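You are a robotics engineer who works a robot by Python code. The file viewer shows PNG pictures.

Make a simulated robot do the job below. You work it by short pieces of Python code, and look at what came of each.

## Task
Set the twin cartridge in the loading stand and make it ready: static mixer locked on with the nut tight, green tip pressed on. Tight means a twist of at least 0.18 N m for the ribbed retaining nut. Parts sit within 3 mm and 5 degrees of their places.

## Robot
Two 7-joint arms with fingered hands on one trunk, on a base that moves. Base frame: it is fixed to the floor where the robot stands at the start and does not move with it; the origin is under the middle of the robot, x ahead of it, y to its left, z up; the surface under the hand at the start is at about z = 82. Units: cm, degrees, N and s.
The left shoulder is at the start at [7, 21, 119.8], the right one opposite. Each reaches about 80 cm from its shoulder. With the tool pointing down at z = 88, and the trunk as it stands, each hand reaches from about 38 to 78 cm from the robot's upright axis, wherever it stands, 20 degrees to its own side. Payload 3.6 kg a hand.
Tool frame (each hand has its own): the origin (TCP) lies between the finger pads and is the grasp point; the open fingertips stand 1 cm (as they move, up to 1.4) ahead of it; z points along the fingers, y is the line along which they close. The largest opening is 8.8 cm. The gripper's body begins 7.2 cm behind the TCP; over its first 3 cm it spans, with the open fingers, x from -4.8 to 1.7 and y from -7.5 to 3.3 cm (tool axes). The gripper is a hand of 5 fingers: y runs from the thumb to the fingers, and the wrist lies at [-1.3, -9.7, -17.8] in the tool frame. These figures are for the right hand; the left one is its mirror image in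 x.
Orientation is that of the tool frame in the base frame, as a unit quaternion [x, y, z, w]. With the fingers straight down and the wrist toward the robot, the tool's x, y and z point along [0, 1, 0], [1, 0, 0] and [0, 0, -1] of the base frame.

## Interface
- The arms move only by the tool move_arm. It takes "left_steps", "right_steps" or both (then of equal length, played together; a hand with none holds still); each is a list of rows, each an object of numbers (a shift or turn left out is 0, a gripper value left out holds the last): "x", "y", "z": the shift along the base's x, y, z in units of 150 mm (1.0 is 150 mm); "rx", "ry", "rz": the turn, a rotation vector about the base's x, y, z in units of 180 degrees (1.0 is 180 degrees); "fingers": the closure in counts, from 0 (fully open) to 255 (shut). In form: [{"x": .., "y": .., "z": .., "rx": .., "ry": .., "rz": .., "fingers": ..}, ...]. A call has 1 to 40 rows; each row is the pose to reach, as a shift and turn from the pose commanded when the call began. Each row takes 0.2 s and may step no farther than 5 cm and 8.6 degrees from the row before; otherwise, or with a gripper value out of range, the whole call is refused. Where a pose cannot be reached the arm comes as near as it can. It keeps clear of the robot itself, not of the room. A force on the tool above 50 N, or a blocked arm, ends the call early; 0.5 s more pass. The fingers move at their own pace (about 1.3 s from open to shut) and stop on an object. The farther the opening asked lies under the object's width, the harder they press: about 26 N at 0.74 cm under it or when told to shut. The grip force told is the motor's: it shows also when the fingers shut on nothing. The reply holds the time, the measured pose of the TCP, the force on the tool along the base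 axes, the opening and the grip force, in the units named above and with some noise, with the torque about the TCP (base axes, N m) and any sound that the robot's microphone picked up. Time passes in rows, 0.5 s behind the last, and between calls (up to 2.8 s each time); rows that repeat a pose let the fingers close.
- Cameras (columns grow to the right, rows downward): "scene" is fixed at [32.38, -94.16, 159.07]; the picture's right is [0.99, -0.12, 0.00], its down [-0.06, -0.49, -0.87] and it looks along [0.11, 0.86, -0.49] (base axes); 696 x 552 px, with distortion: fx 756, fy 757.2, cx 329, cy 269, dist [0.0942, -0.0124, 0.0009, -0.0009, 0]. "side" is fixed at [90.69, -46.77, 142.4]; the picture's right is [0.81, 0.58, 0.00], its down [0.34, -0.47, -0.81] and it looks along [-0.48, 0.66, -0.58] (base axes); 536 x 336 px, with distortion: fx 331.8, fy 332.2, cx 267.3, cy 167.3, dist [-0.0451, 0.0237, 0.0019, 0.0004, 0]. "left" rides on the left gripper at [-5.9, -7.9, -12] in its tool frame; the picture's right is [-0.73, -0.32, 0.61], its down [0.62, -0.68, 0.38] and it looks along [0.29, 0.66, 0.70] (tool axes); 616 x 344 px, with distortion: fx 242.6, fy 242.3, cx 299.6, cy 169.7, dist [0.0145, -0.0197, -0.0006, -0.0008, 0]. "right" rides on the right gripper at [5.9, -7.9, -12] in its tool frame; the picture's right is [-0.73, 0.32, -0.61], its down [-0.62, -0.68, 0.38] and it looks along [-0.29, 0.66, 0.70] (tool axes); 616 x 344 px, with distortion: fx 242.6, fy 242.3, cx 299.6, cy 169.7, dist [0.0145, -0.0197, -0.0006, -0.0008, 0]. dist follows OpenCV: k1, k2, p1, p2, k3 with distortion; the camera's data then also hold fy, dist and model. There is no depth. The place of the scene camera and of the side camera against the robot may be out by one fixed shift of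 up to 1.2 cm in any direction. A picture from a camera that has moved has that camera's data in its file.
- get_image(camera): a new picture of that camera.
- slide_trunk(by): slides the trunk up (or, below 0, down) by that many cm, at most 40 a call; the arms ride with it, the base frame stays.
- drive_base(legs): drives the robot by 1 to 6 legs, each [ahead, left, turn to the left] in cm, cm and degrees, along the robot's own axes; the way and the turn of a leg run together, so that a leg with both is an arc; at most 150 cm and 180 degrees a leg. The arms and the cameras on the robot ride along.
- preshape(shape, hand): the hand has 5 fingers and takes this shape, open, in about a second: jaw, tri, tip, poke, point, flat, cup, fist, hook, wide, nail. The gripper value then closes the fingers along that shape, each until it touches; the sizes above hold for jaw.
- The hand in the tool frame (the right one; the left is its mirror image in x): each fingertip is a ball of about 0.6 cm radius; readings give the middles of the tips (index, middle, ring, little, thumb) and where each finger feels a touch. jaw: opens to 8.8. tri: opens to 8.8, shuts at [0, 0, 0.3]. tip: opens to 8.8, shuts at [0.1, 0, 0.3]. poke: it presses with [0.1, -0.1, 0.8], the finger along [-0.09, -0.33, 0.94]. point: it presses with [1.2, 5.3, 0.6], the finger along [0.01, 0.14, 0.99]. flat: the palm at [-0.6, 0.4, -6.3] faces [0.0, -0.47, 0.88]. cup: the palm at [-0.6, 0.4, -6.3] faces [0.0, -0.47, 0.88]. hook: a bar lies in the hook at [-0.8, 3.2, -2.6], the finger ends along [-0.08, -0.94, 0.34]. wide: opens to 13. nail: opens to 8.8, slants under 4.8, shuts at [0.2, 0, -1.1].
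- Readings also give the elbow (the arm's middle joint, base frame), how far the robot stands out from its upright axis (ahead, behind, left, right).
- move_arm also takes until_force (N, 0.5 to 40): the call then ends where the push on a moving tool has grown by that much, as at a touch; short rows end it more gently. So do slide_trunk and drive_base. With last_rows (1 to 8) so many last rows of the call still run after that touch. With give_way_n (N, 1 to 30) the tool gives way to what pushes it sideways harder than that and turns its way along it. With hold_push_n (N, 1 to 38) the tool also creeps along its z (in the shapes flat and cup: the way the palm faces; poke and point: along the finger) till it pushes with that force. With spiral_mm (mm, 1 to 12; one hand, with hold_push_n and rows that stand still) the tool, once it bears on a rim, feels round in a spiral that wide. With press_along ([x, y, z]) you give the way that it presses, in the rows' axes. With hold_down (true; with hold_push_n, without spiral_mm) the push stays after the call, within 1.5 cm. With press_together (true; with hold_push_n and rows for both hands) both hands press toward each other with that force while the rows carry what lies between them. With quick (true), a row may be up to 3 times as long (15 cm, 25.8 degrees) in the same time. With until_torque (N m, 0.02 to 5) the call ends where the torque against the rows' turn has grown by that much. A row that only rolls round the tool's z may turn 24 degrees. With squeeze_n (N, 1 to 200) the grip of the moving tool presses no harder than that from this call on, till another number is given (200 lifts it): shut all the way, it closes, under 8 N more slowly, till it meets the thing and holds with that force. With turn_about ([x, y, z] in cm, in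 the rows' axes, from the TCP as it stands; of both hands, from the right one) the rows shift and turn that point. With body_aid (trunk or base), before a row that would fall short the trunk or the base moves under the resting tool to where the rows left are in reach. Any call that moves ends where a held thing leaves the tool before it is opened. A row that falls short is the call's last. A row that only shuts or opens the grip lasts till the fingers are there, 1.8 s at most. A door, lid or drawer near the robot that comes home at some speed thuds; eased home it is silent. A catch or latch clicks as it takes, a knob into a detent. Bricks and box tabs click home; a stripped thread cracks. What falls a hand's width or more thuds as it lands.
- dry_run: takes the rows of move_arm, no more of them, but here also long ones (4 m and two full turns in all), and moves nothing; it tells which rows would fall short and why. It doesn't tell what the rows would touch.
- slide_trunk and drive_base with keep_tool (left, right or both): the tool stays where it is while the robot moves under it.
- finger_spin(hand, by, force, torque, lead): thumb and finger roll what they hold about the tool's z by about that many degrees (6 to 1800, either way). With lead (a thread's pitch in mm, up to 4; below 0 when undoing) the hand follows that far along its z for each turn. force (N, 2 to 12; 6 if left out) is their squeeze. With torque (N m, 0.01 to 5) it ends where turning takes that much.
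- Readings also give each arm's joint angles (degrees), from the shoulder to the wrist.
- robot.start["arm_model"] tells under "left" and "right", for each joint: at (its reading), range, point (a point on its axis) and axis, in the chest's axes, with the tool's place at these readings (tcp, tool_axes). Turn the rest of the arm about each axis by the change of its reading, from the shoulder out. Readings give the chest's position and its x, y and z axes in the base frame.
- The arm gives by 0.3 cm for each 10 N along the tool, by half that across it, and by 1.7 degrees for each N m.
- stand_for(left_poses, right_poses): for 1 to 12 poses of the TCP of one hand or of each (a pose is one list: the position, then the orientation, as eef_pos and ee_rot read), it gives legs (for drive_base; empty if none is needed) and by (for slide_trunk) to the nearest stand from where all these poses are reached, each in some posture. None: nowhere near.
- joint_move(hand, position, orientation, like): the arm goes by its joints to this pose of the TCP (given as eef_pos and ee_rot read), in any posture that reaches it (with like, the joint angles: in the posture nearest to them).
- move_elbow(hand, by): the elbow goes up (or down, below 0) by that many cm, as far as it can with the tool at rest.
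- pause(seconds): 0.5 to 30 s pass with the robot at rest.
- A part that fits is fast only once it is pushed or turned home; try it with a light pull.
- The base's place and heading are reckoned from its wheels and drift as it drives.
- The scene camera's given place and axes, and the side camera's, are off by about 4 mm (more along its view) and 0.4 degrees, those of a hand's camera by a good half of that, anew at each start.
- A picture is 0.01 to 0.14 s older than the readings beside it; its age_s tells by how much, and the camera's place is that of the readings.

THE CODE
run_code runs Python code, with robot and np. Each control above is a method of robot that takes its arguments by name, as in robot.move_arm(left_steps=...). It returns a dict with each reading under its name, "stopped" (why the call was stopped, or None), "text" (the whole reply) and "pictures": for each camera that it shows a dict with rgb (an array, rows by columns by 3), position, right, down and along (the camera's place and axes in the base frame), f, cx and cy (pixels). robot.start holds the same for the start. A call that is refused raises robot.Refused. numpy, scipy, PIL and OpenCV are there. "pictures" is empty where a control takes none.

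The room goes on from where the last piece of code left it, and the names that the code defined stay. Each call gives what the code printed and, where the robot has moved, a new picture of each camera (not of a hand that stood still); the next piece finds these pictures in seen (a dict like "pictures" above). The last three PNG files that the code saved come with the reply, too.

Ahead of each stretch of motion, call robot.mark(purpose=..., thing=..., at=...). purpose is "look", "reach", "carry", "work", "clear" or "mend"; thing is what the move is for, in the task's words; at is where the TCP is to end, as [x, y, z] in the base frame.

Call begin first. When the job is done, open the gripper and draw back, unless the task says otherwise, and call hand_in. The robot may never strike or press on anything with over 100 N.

Request:
begin()

```text
The code runs in /workdir/runs/start0.
time_s: 0.0
left_eef_pos: [37.5, 43.26, 110.12]
left_ee_rot: [0.707, 0.707, -0.001, 0.0]
left_wrist_force: [-0.1, 0.7, 0.2]
left_torque: [0.03, 0.0, 0.01]
left_gripper_width: 8.76
left_finger_force: 0.0
left_shape: jaw
left_fingertips: [[-0.51, 4.88, 0.18], [0.89, 5.0, 0.27], [2.29, 4.96, 0.07], [3.62, 4.78, -1.6], [-0.01, -5.01, 0.16]]
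left_joint angles: [-51.1, 72.1, 76.6, 126.3, 82.6, -81.0, 19.0]
left_elbow: [2.13, 51.13, 115.07]
right_eef_pos: [54.22, 3.92, 112.47]
right_ee_rot: [0.707, 0.707, -0.001, 0.0]
right_wrist_force: [-0.5, -0.6, 0.5]
right_torque: [-0.01, 0.0, -0.02]
right_gripper_width: 8.77
right_finger_force: 0.0
right_shape: jaw
right_fingertips: [[0.51, 4.93, 0.18], [-0.91, 4.93, 0.36], [-2.35, 5.03, -0.05], [-3.61, 4.79, -1.64], [-0.01, -4.98, 0.08]]
right_joint angles: [111.2, 13.7, -96.5, 93.0, -106.1, 80.9, -98.4]
right_elbow: [35.6, -25.33, 130.28]
trunk travel left (down, up): [-73.4, 20.6]
robot x, y, heading: [0.34, 0.05, -0.2]
stands out: [60.7, 26.7, 57.5, 31.1]
chest position: [0.36, 0.22, 119.79]
chest axes: [[1.0, 0.0, -0.0021], [0.0, 1.0, -0.0016], [0.0021, 0.0016, 1.0]]
at 0 s; pictures: scene, right, left, side
```

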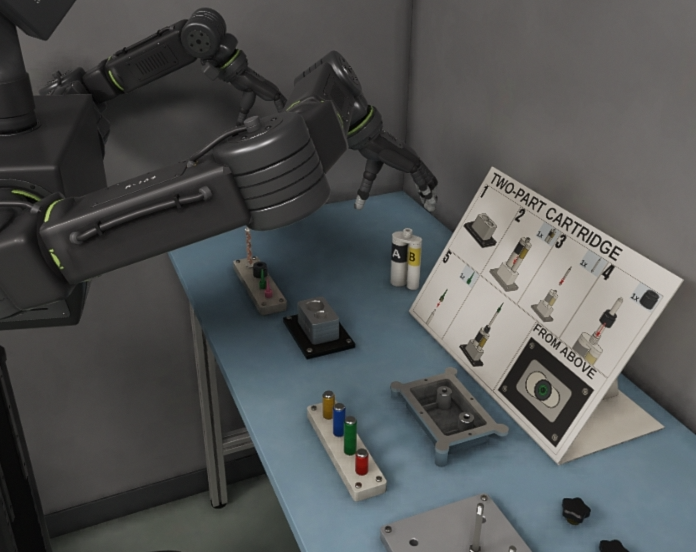

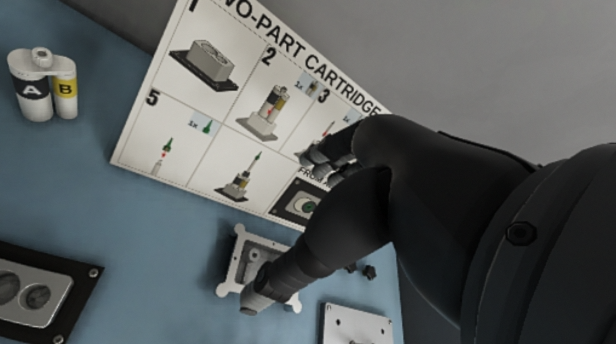

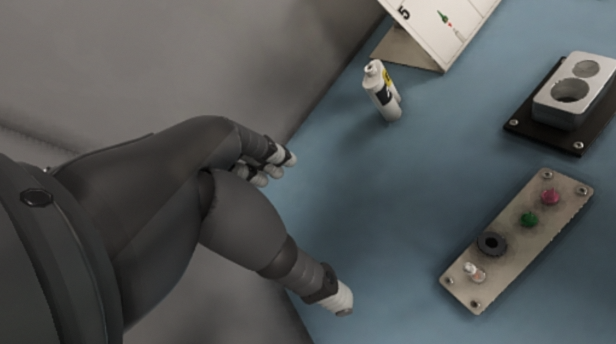

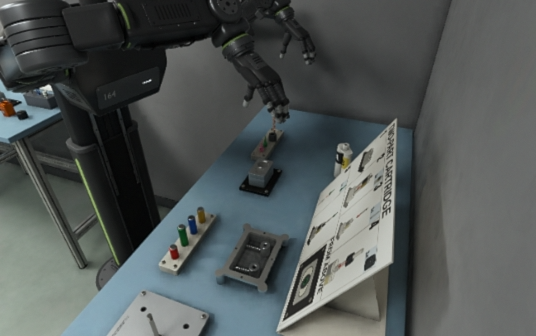

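```python
import numpy as np, cv2
from PIL import Image
S=robot.start
print(S.keys())
P=S['pictures']
for k,v in P.items():
    print(k,{a:(b if a!='rgb' else b.shape) for a,b in v.items()})
def crop(img,box,scale,name):
    x0,y0,x1,y1=box
    im=Image.fromarray(img[y0:y1,x0:x1]).resize(((x1-x0)*scale,(y1-y0)*scale),Image.LANCZOS)
    im.save(name)
crop(P['scene']['rgb'],(400,150,696,470),4,'a.png')
crop(P['scene']['rgb'],(210,200,440,380),5,'b.png')
crop(P['right']['rgb'],(0,0,400,240),3,'c.png')
print(S['arm_model'])
```

```text
dict_keys(['stopped', 'text', 'time_s', 'left_eef_pos', 'left_ee_rot', 'left_wrist_force', 'left_torque', 'left_gripper_width', 'left_finger_force', 'left_shape', 'left_fingertips', 'left_joint angles', 'left_elbow', 'right_eef_pos', 'right_ee_rot', 'right_wrist_force', 'right_torque', 'right_gripper_width', 'right_finger_force', 'right_shape', 'right_fingertips', 'right_joint angles', 'right_elbow', 'trunk travel left (down, up)', 'robot x, y, heading', 'stands out', 'chest position', 'chest axes', 'pictures', 'arm_model'])
scene {'position': array([ 32.38, -94.16, 159.07]), 'right': array([ 0.9923, -0.1237,  0.    ]), 'down': array([-0.0611, -0.4898, -0.8697]), 'along': array([ 0.1076,  0.863 , -0.4936]), 'f': 756.0, 'cx': 329.0, 'cy': 269.0, 'fy': 757.2, 'dist': array([ 0.0942, -0.0124,  0.0009, -0.0009,  0.    ]), 'model': 'radial', 'age_s': 0.063, 'rgb': (552, 696, 3)}
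right {'position': array([ 46.53,   9.71, 124.56]), 'right': array([ 0.3228, -0.7251,  0.6083]), 'down': array([-0.6828, -0.6235, -0.3808]), 'along': array([ 0.6555, -0.2925, -0.6963]), 'f': 242.6, 'cx': 299.6, 'cy': 169.7, 'fy': 242.3, 'dist': array([ 0.0145, -0.0197, -0.0006, -0.0008,  0.    ]), 'model': 'radial', 'age_s': 0.021, 'rgb': (344, 616, 3)}
left {'position': array([ 29.57,  37.41, 122.13]), 'right': array([-0.3243, -0.7247, -0.6079]), 'down': array([-0.6811,  0.6249, -0.3816]), 'along': array([ 0.6564,  0.2903, -0.6962]), 'f': 242.6, 'cx': 299.6, 'cy': 169.7, 'fy': 242.3, 'dist': array([ 0.0145, -0.0197, -0.0006, -0.0008,  0.    ]), 'model': 'radial', 'age_s': 0.031, 'rgb': (344, 616, 3)}
side {'position': array([ 90.69, -46.77, 142.4 ]), 'right': array([0.8111, 0.5849, 0.    ]), 'down': array([ 0.3389, -0.47  , -0.815 ]), 'along': array([-0.4767,  0.6611, -0.5794]), 'f': 331.8, 'cx': 267.3, 'cy': 167.3, 'fy': 332.2, 'dist': array([-0.0451,  0.0237,  0.0019,  0.0004,  0.    ]), 'model': 'radial', 'age_s': 0.078, 'rgb': (336, 536, 3)}
{'left': {'at': [-51.08, 72.13, 76.6, 126.27, 82.59, -80.99, 19.02], 'range': [[-66.0, 170.0], [-23.0, 147.0], [-147.0, 147.0], [2.0, 144.0], [-164.0, 164.0], [-81.0, 81.0], [-172.0, 172.0]], 'point': [[6.74, 14.04, 0.05], [6.74, 20.83, 0.06], [4.55, 29.59, -1.7], [1.95, 50.91, -4.64], [10.7, 50.64, -0.31], [27.3, 44.25, 8.38], [30.62, 44.25, 4.0]], 'axis': [[0.0, -1.0, -0.0016], [0.6299, 0.0013, -0.7767], [0.2383, -0.9521, 0.1917], [0.4414, -0.0696, -0.8946], [-0.8385, 0.3231, -0.4389], [-0.26, -0.9449, -0.1989], [-0.6043, -0.0014, 0.7967]], 'slides': [False, False, False, False, False, False, False], 'tcp': [37.04, 43.02, -9.37], 'tool_axes': [[0.0003, 1.0, 0.002], [1.0, -0.0003, 0.0031], [0.0031, 0.002, -1.0]]}, 'right': {'at':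 [111.24, 13.67, -96.51, 93.02, -106.07, 80.87, -98.42], 'range': [[-66.0, 170.0], [-23.0, 147.0], [-147.0, 147.0], [2.0, 144.0], [-164.0, 164.0], [-81.0, 81.0], [-172.0, 172.0]], 'point': [[6.74, -14.43, 0.01], [6.74, -21.23, -0.01], [15.07, -23.41, 3.25], [35.26, -25.68, 10.78], [39.91, -17.12, 11.46], [44.1, 2.22, 10.73], [47.43, 2.23, 6.34]], 'axis': [[0.0, -1.0, -0.0016], [0.3642, 0.0015, -0.9313], [0.905, -0.2368, 0.3535], [-0.3369, 0.1087, 0.9352], [0.2119, 0.9766, -0.0371], [-0.7883, 0.1483, -0.5972], [0.604, 0.0012, -0.797]], 'slides': [False, False, False, False, False, False, False], 'tcp': [53.84, 3.51, -7.03], 'tool_axes': [[0.0009, 1.0, 0.0021], [1.0, -0.0009, 0.0027], [0.0027, 0.0021, -1.0]]}}
at 0 s; pictures: a.png, b.png, c.png
```

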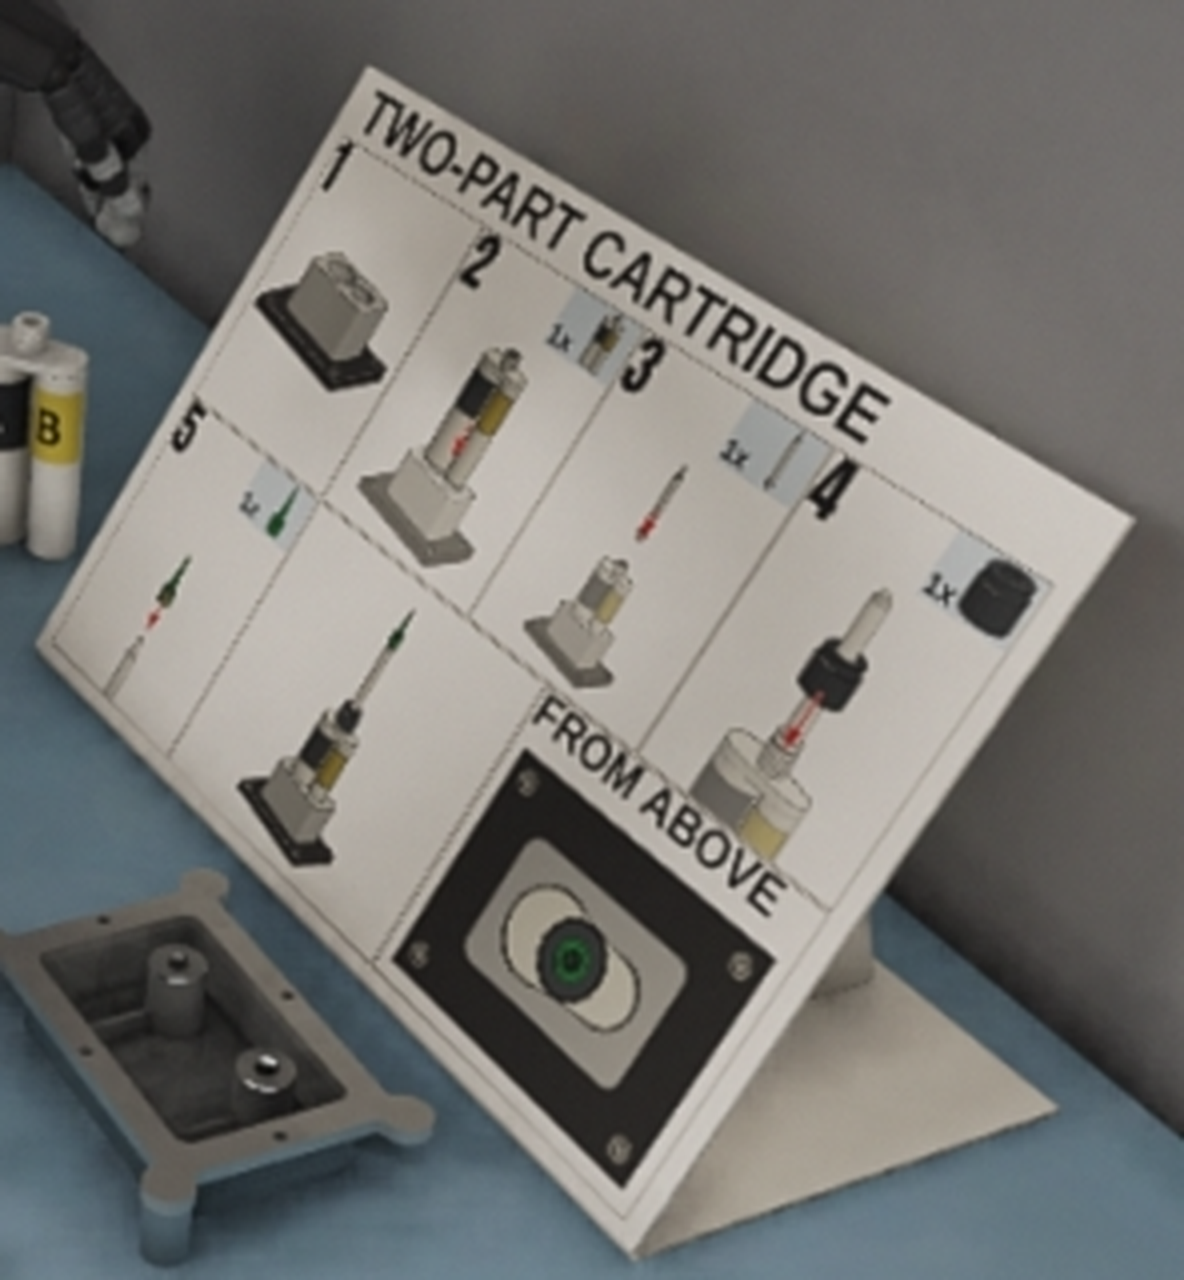

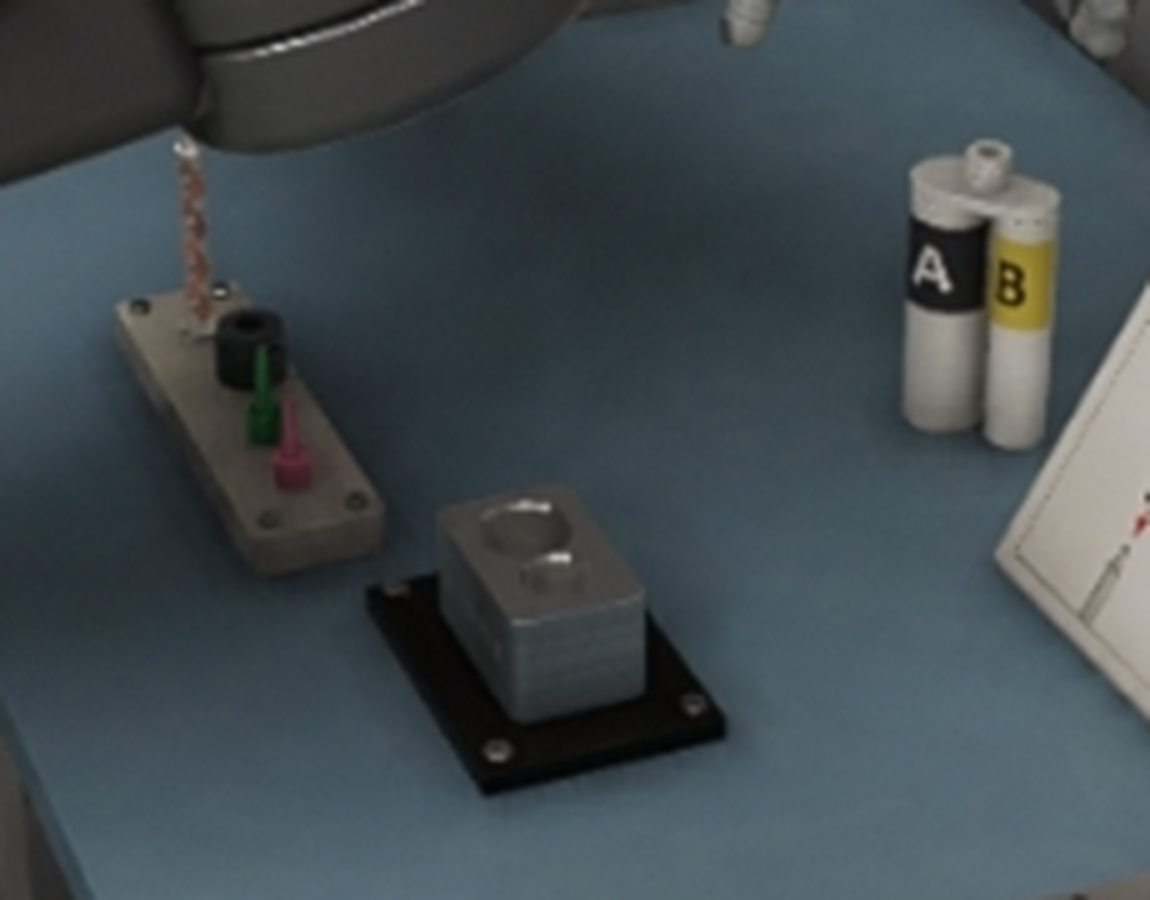

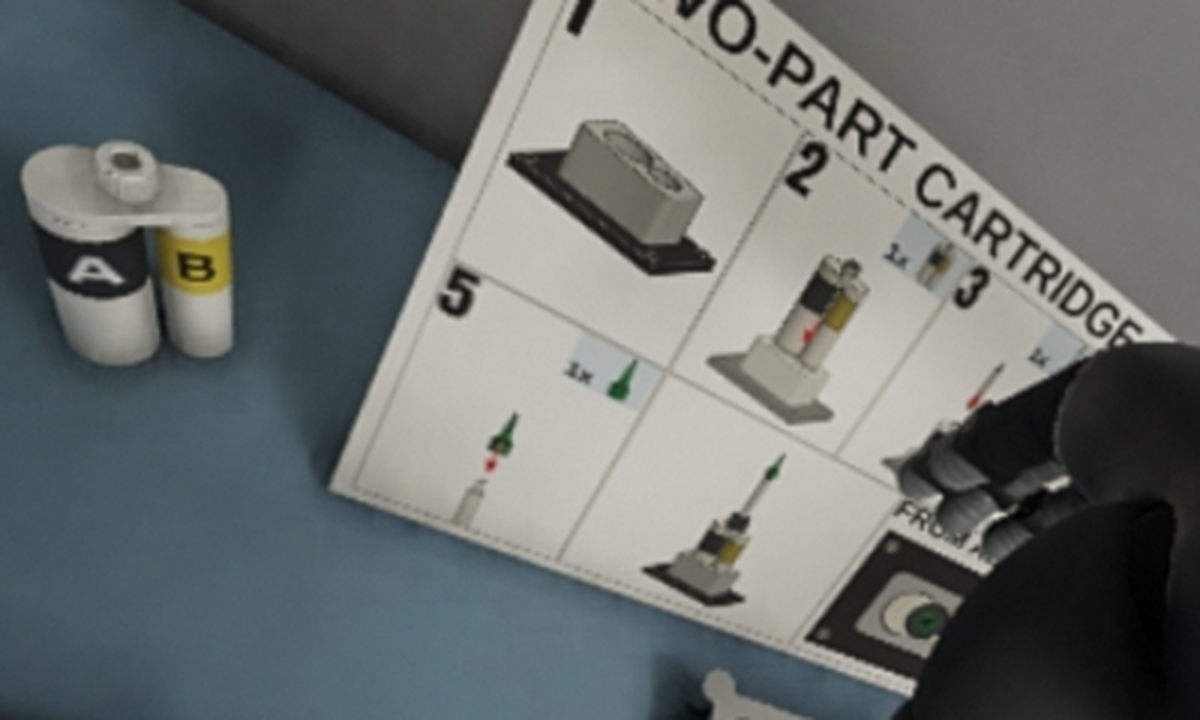

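```python
import time
def grab(cam,n=8):
    ims=[];d=None
    for i in range(n):
        r=robot.get_image(camera=cam)
        d=r['pictures'][cam]
        ims.append(d['rgb'].astype(np.float32))
    d=dict(d); d['rgb']=np.clip(np.mean(ims,0)+0.5,0,255).astype(np.uint8); d['f32']=np.mean(ims,0)
    return d
t=time.time()
G0={c:grab(c,8) for c in ['scene','side','left','right']}
print(time.time()-t)
r=robot.get_image(camera='left'); print(r['text'])
def crop(img,box,scale,name,gain=1.0,grid=0):
    x0,y0,x1,y1=box
    a=img[y0:y1,x0:x1].astype(np.float32)
    a=cv2.resize(a,None,fx=scale,fy=scale,interpolation=cv2.INTER_CUBIC)
    a=np.clip(255*(np.clip(a,0,255)/255)**(1/gain),0,255).astype(np.uint8).copy()
    if grid:
        for x in range((x0//grid+1)*grid,x1,grid):
            X=int((x-x0+0.5)*scale); cv2.line(a,(X,0),(X,8),(255,255,0),1); cv2.putText(a,str(x),(X-10,20),0,0.4,(255,255,0),1)
        for y in range((y0//grid+1)*grid,y1,grid):
            Y=int((y-y0+0.5)*scale); cv2.line(a,(0,Y),(8,Y),(255,255,0),1); cv2.putText(a,str(y),(10,Y+4),0,0.4,(255,255,0),1)
    if name: Image.fromarray(a).save(name)
    return a
crop(G0['left']['f32'],(420,150,616,330),6,'a.png',1.3,10)
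crop(G0['left']['f32'],(340,30,616,170),4,'b.png',1.3,10)
crop(G0['right']['f32'],(0,220,130,344),8,'c.png',1.3,10)
```

```text
22.511242389678955
taken
at 0 s; pictures: a.png, b.png, c.png
```

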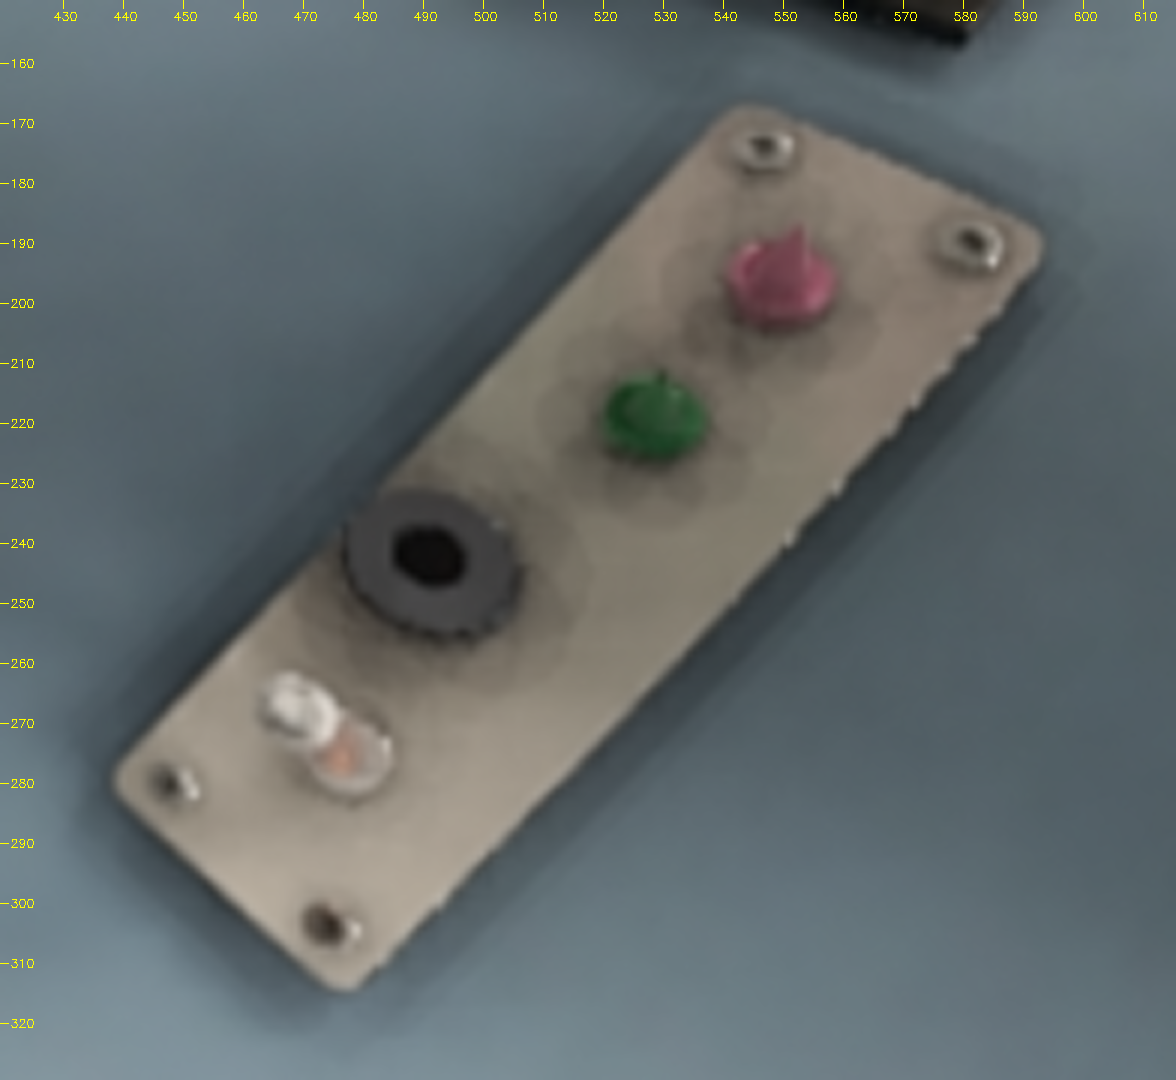

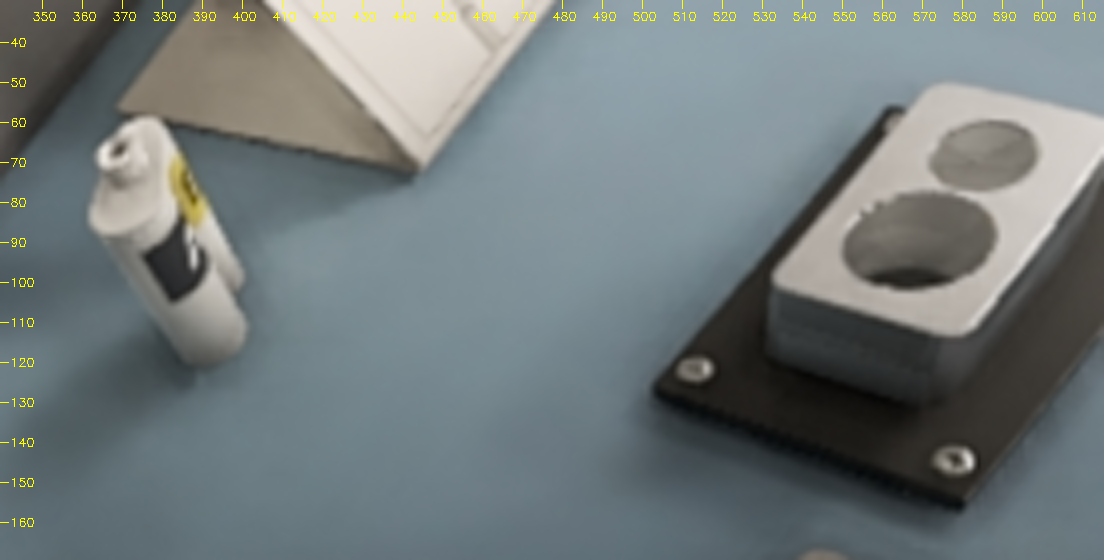

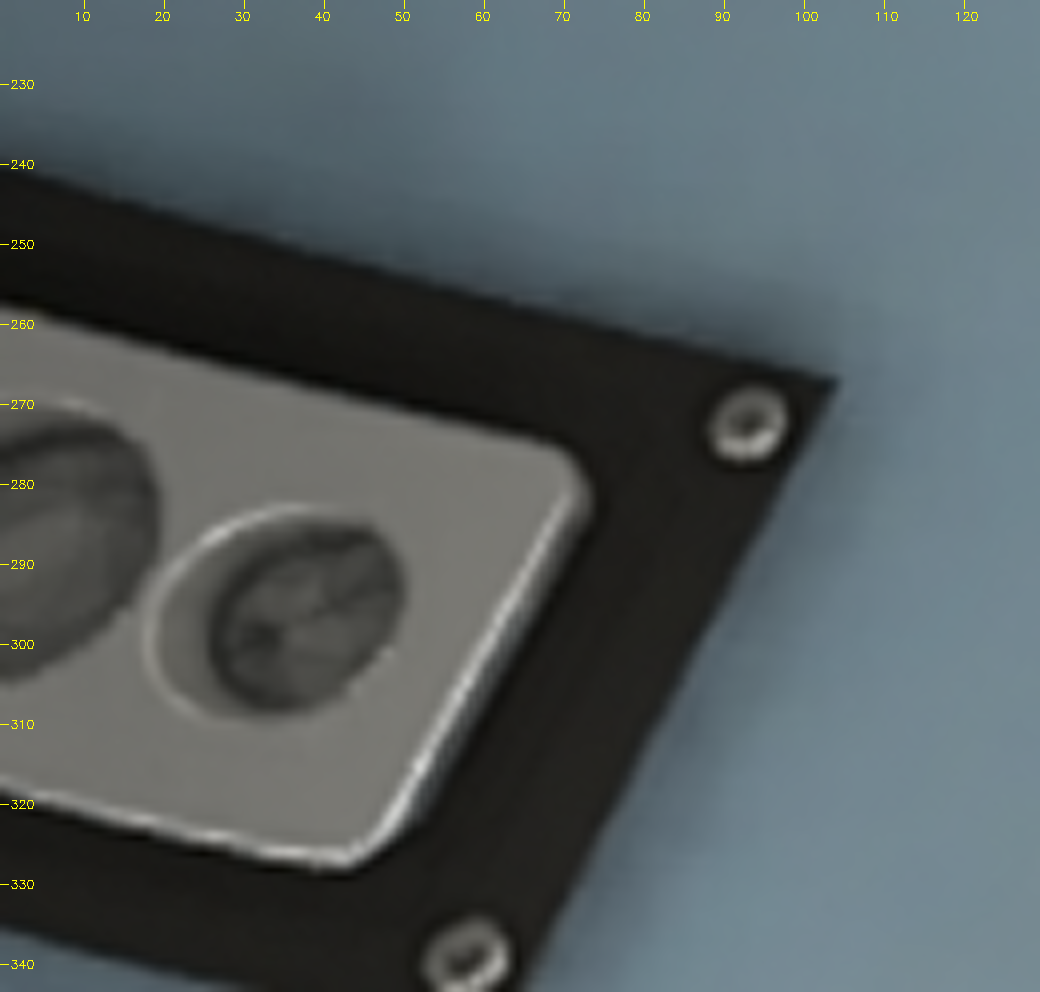

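```python
crop(G0['scene']['f32'],(220,215,370,370),8,'a.png',1.4,10)
crop(G0['side']['f32'],(225,105,365,205),9,'b.png',1.4,10)
a=crop(G0['scene']['f32'],(380,220,435,300),10,None,1.2,10)
b=crop(G0['right']['f32'],(0,40,90,130),9,None,1.2,10)
c=np.zeros((810,550+810,3),np.uint8); c[:800,:550]=a; c[:,550:]=b
Image.fromarray(c).save('c.png')
```

```text
at 0 s; pictures: a.png, b.png, c.png
```

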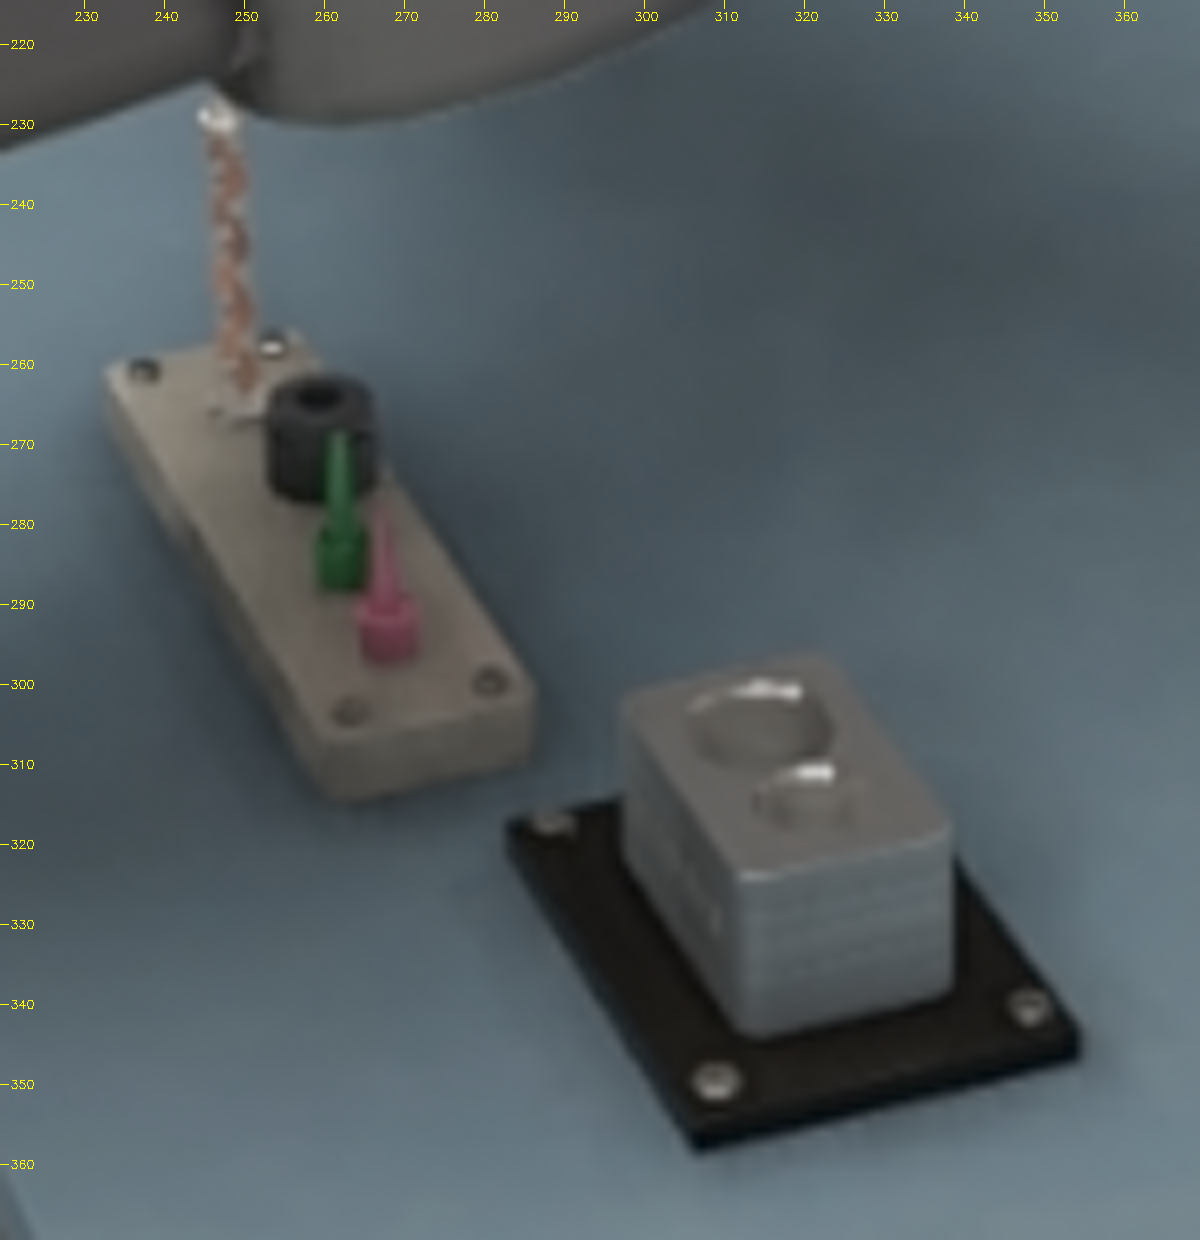

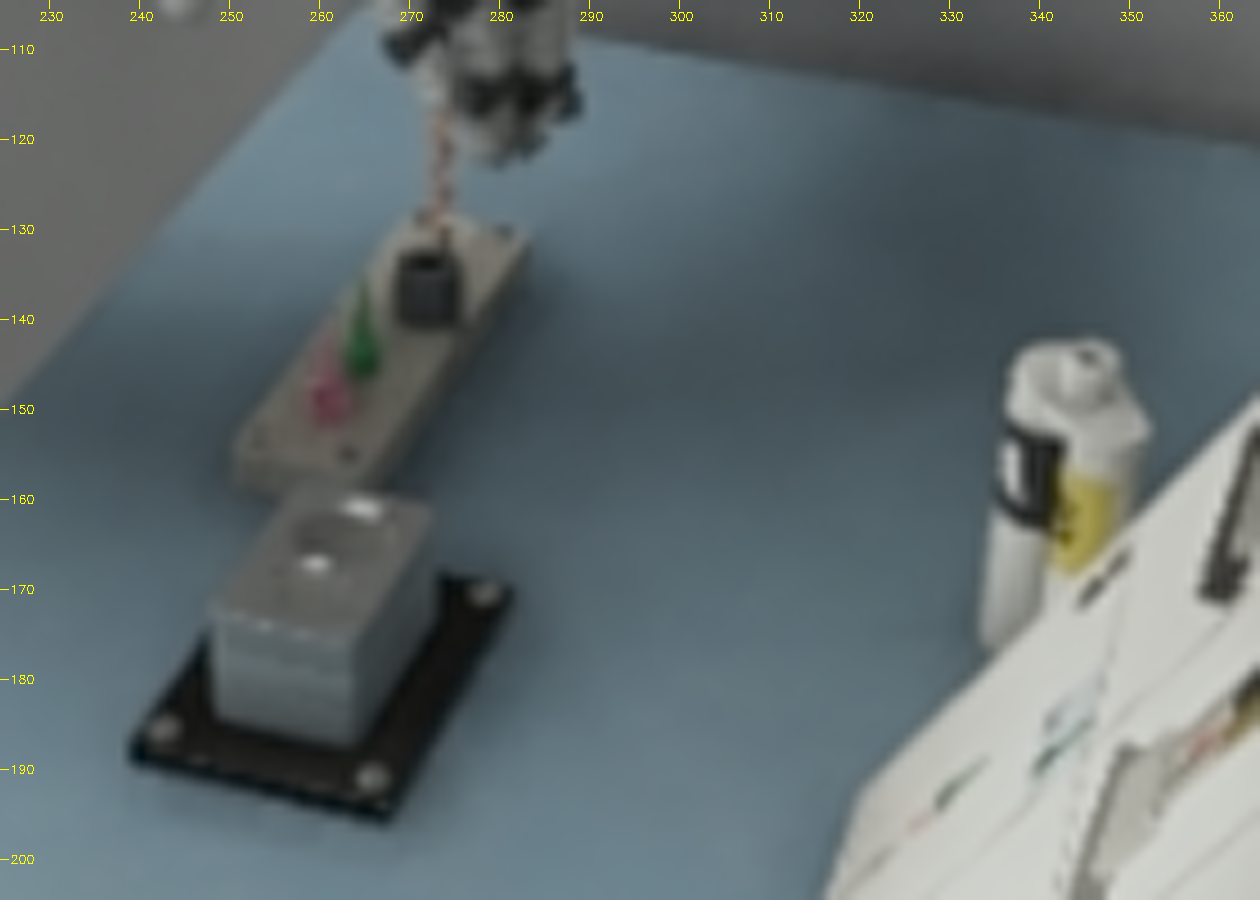

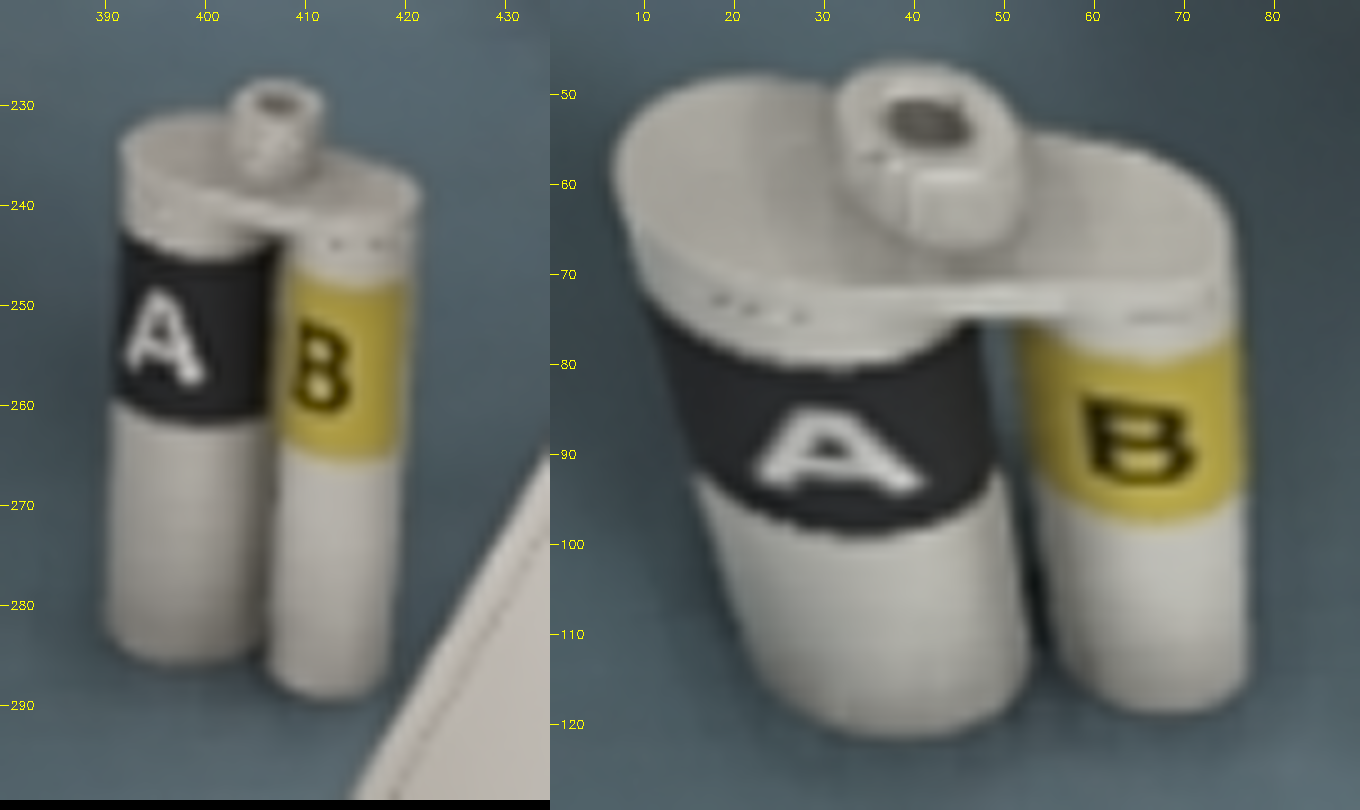

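```python
from scipy.spatial.transform import Rotation as Rot
from scipy.optimize import least_squares
np.set_printoptions(precision=2,suppress=True,linewidth=160)
def camR(c): 
    M=np.array([c['right'],c['down'],c['along']]); u,s,vt=np.linalg.svd(M); return u@vt
def proj(c,X,d=None):
    X=np.atleast_2d(np.array(X,float)); R=camR(c); p=np.array(c['position'],float)
    Xc=(X-p)@R.T
    if d is not None:
        Xc=(Xc-d[:3])@Rot.from_rotvec(np.radians(d[3:6])).as_matrix().T
    x=Xc[:,0]/Xc[:,2]; y=Xc[:,1]/Xc[:,2]; k1,k2,p1,p2,k3=c['dist']; r2=x*x+y*y
    f=1+k1*r2+k2*r2*r2+k3*r2**3
    xd=x*f+2*p1*x*y+p2*(r2+2*x*x); yd=y*f+p1*(r2+2*y*y)+2*p2*x*y
    return np.stack([c['f']*xd+c['cx'],c['fy']*yd+c['cy']],1)
def ray(c,uv,d=None):
    K=np.array([[c['f'],0,c['cx']],[0,c['fy'],c['cy']],[0,0,1]])
    n=cv2.undistortPointsIter(np.array(uv,float).reshape(-1,1,2),K,np.array(c['dist'],float),None,None,(3,50,1e-9)).reshape(2)
    v=np.array([n[0],n[1],1.]); R=camR(c); o=np.array(c['position'],float)
    if d is not None:
        v=Rot.from_rotvec(np.radians(d[3:6])).as_matrix().T@v; o=o+R.T@d[:3]
    v=R.T@v
    return o,v/np.linalg.norm(v)
def onz(c,uv,z,d=None):
    o,v=ray(c,uv,d); return o+v*(z-o[2])/v[2]
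def tri(rays):
    A=np.zeros((3,3));b=np.zeros(3)
    for o,v in rays:
        M=np.eye(3)-np.outer(v,v);A+=M;b+=M@o
    return np.linalg.solve(A,b)
views={'scene0':('scene',G0['scene']),'side0':('side',G0['side']),'left0':('left',G0['left']),'right0':('right',G0['right'])}
obs={
'scene0':dict(s1=(309.0,349.6),s2=(348.1,340.1),s3=(288.4,317.4),t1=(263.1,303.5),t2=(280.75,299.75),t3=(237.5,260.9),t4=(253.5,257.6),nut=(259.4,264.1),cart=(407.2,229.9),big=(314.75,305.1),small=(320.1,314.2)),
'left0':dict(t2=(547,173.8),t1=(582,190),t4=(447.8,280),t3=(473.7,303.7),nut=(491.2,242.2),s3=(578.25,144.5),s4=(513,121.75),cart=(369,67.25),big=(569.5,89.5),small=(585.75,68.25)),
'right0':dict(s2=(93,272.4),s1=(57.9,339.5),small=(34.1,295.75),cart=(41.6,53.2)),
'side0':dict(s1=(242.6,185.4),s2=(265.8,190.7),s4=(278.3,170.5),t2=(263.2,154.8),t1=(253.2,153.5),t4=(280.6,130.2),cart=(345.5,144.2),nut=(272.2,133.3))}
cams=['scene','side','left','right']
def BA(verbose=True,sig=0.5):
    names=sorted({k for v in obs.values() for k in v if sum(k in w for w in obs.values())>1})
    X0=np.array([tri([ray(views[vn][1],o[k]) for vn,o in obs.items() if k in o]) for k in names])
    def res(p):
        D={c:p[6*i:6*i+6] for i,c in enumerate(cams)}; sh=p[24:27]; X=p[27:].reshape(-1,3); r=[]
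        for vn,o in obs.items():
            cn,c=views[vn]; d=D[cn].copy()
            if cn in('scene','side'): d[:3]+=camR(c)@sh
            ks=[k for k in o if k in names]
            if ks: r+=list(((proj(c,X[[names.index(k) for k in ks]],d)-np.array([o[k] for k in ks]))/sig).ravel())
        for c in cams:
            s=np.array([.3,.3,.5,.3,.3,.3]) if c in('scene','side') else np.array([.15,.15,.2,.17,.17,.17])
            r+=list(D[c]/s)
        r+=list(sh/0.6)
        return np.array(r)
    s=least_squares(res,np.r_[np.zeros(27),X0.ravel()],loss='soft_l1',f_scale=2)
    p=s.x; D={c:p[6*i:6*i+6].copy() for i,c in enumerate(cams)}
    for c in('scene','side'): D[c][:3]+=camR(G0[c])@p[24:27]
    X=dict(zip(names,p[27:].reshape(-1,3)))
    cov=np.linalg.inv(s.jac.T@s.jac); sd=np.sqrt(np.diag(cov))[27:].reshape(-1,3)
    if verbose:
        for c in cams: print(c,D[c])
        print('shift',p[24:27])
        for i,k in enumerate(names): print(k,X[k],sd[i],{vn:np.round(proj(views[vn][1],X[k],D[views[vn][0]])[0]-o[k],1).tolist() for vn,o in obs.items() if k in o})
    return D,X
D,X=BA()
```

```text
scene [ 0.23  0.17  0.26  0.25 -0.02 -0.12]
side [ 0.39  0.07 -0.19 -0.05 -0.26 -0.15]
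left [-0.01 -0.02  0.11  0.04  0.05  0.04]
right [ 0.01  0.05 -0.12 -0.02  0.03  0.04]
shift [ 0.27  0.09 -0.12]
big [43.93 17.03 87.51] [0.16 0.16 0.27] {'scene0': [-0.4, 0.2], 'left0': [-0.2, -0.2]}
cart [63.04 30.4  94.26] [0.2  0.16 0.23] {'scene0': [-0.1, 0.1], 'left0': [0.1, -0.0], 'right0': [-0.0, -0.1], 'side0': [0.2, 0.0]}
nut [35.07 34.81 86.45] [0.15 0.16 0.3 ] {'scene0': [-0.2, -0.0], 'left0': [-0.1, -0.1], 'side0': [0.0, 0.1]}
s1 [42.15  9.68 83.45] [0.16 0.16 0.28] {'scene0': [-0.2, 0.1], 'right0': [0.0, -0.2], 'side0': [-0.3, -0.2]}
s2 [49.1  11.53 83.49] [0.17 0.16 0.28] {'scene0': [-0.2, -0.0], 'right0': [0.1, -0.1], 'side0': [-0.0, 0.0]}
s3 [39.49 19.85 83.5 ] [0.16 0.15 0.29] {'scene0': [-0.0, 0.0], 'left0': [-0.0, -0.0]}
s4 [46.55 21.67 83.41] [0.18 0.16 0.31] {'left0': [0.1, 0.0], 'side0': [0.2, -0.0]}
small [44.73 14.06 87.54] [0.15 0.15 0.26] {'scene0': [0.7, -0.1], 'left0': [-0.1, 0.1], 'right0': [-0.1, 0.4]}
t1 [35.2  23.94 84.19] [0.15 0.15 0.29] {'scene0': [0.0, 0.2], 'left0': [-0.0, -0.0], 'side0': [0.1, -0.3]}
t2 [38.51 24.82 84.27] [0.16 0.15 0.29] {'scene0': [0.1, -0.2], 'left0': [0.0, 0.1], 'side0': [-0.1, 0.2]}
t3 [30.91 40.69 84.2 ] [0.16 0.18 0.35] {'scene0': [0.2, -0.0], 'left0': [0.0, 0.1]}
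t4 [34.15 41.47 84.33] [0.16 0.19 0.34] {'scene0': [0.1, -0.1], 'left0': [0.1, 0.1], 'side0': [0.0, 0.1]}
at 0 s; pictures: none, as the robot has not moved
```

```python
sc,sd_,lf,rt=[G0[c] for c in cams]
def oz(cn,uv,z): return onz(G0[cn],uv,z,D[cn])
def T(**k): return tri([ray(G0[c],uv,D[c]) for c,uv in k.items()])
print('plate corner bottom',T(scene=(306.8,358.3),side=(239,189.2)), 'corner s2 top', T(scene=(354.3,343.3),right=(104,267),side=(267.6,194)))
print('mixer top',T(scene=(246.7,228.5),left=(467.8,266.2)))
print('mixer base',T(scene=(250,265.5),left=(477.5,275.5)))
print('green tip',T(scene=(261.9,267.8),left=(529.8,211.5),side=(264.8,135.5)))
print('green base',T(scene=(262,286),left=(528.5,220),side=(264.8,145.3)))
print('pink tip',T(scene=(267.5,278),left=(552.7,187)))
def circ(c,r,n=48):
    a=np.linspace(0,2*np.pi,n); return np.array(c)+np.stack([r*np.cos(a),r*np.sin(a),0*a],1)
def overlay(c,d,box,scale,curves,gain=1.3,grid=10):
    a=crop(c['f32'] if 'f32' in c else c['rgb'],box,scale,None,gain,grid)
    for cu in curves:
        col=(255,0,0)
        if isinstance(cu,tuple): cu,col=cu
        uv=proj(c,cu,d); p=((uv-np.array(box[:2])+0.5)*scale*16).astype(np.int32)
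        if len(p)==1: cv2.circle(a,tuple(p[0].tolist()),32,col,-1,cv2.LINE_AA,4)
        else: cv2.polylines(a,[p],False,col,1,cv2.LINE_AA,4)
    return a
def tile(ims,name):
    H=max(i.shape[0] for i in ims); W=sum(i.shape[1] for i in ims)
    c=np.zeros((H,W,3),np.uint8);x=0
    for i in ims: c[:i.shape[0],x:x+i.shape[1]]=i; x+=i.shape[1]
    Image.fromarray(c).save(name)
# barrel bottoms
for z in (82.3,82.6,82.9):
    print(z,'A',oz('scene',(398,281.5),z),oz('right',(37.5,110.5),z),oz('left',(391,112),z),'B',oz('scene',(412.3,286.3),z),oz('right',(66.5,111.5),z))
```

```text
plate corner bottom [41.7   8.69 82.42] corner s2 top [50.13 10.98 83.15]
mixer top [33.24 38.29 92.58]
mixer base [33.22 38.36 84.26]
green tip [35.45 30.04 88.13]
green base [35.38 30.02 84.27]
pink tip [36.3  26.74 87.94]
82.3 A [62.1  31.69 82.3 ] [62.15 31.52 82.3 ] [62.87 31.26 82.3 ] B [64.49 29.54 82.3 ] [64.48 29.48 82.3 ]
82.6 A [61.98 31.2  82.6 ] [62.03 31.37 82.6 ] [62.62 31.3  82.6 ] B [64.37 29.06 82.6 ] [64.35 29.34 82.6 ]
82.9 A [61.87 30.71 82.9 ] [61.92 31.21 82.9 ] [62.37 31.35 82.9 ] B [64.24 28.57 82.9 ] [64.22 29.2  82.9 ]
at 0 s; pictures: none, as the robot has not moved
```

```python
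ZT=82.42
def cartmodel(A,B,rA,rB,z0,z1,N,rn,zn):
    cs=[]
    for z in (z0,z1): cs+=[circ([*A,z],rA),circ([*B,z],rB)]
    cs+=[(circ([*N,z1],rn),(0,255,0)),(circ([*N,zn],rn),(0,255,0)),(circ([*N,zn],0.35),(0,255,0))]
    return cs
cs=cartmodel((62.1,31.4),(64.38,29.35),1.55,1.15,ZT,92.9,(63.04,30.4),0.8,94.26)
tile([overlay(sc,D['scene'],(380,220,435,300),10,cs),overlay(rt,D['right'],(0,40,90,130),9,cs)],'a.png')
tile([overlay(lf,D['left'],(350,50,410,130),10,cs),overlay(sd_,D['side'],(320,130,370,190),12,cs)],'b.png')
cs=[circ([43.93,17.03,87.52],1.65),circ([44.73,14.06,87.52],1.25),(circ([43.93,17.03,83.3],1.6),(0,255,0)),(circ([44.73,14.06,83.3],1.2),(0,255,0))]
tile([overlay(lf,D['left'],(540,45,616,125),9,cs),overlay(rt,D['right'],(0,255,70,325),9,cs)],'c.png')
```

```text
at 0 s; pictures: a.png, b.png, c.png
```

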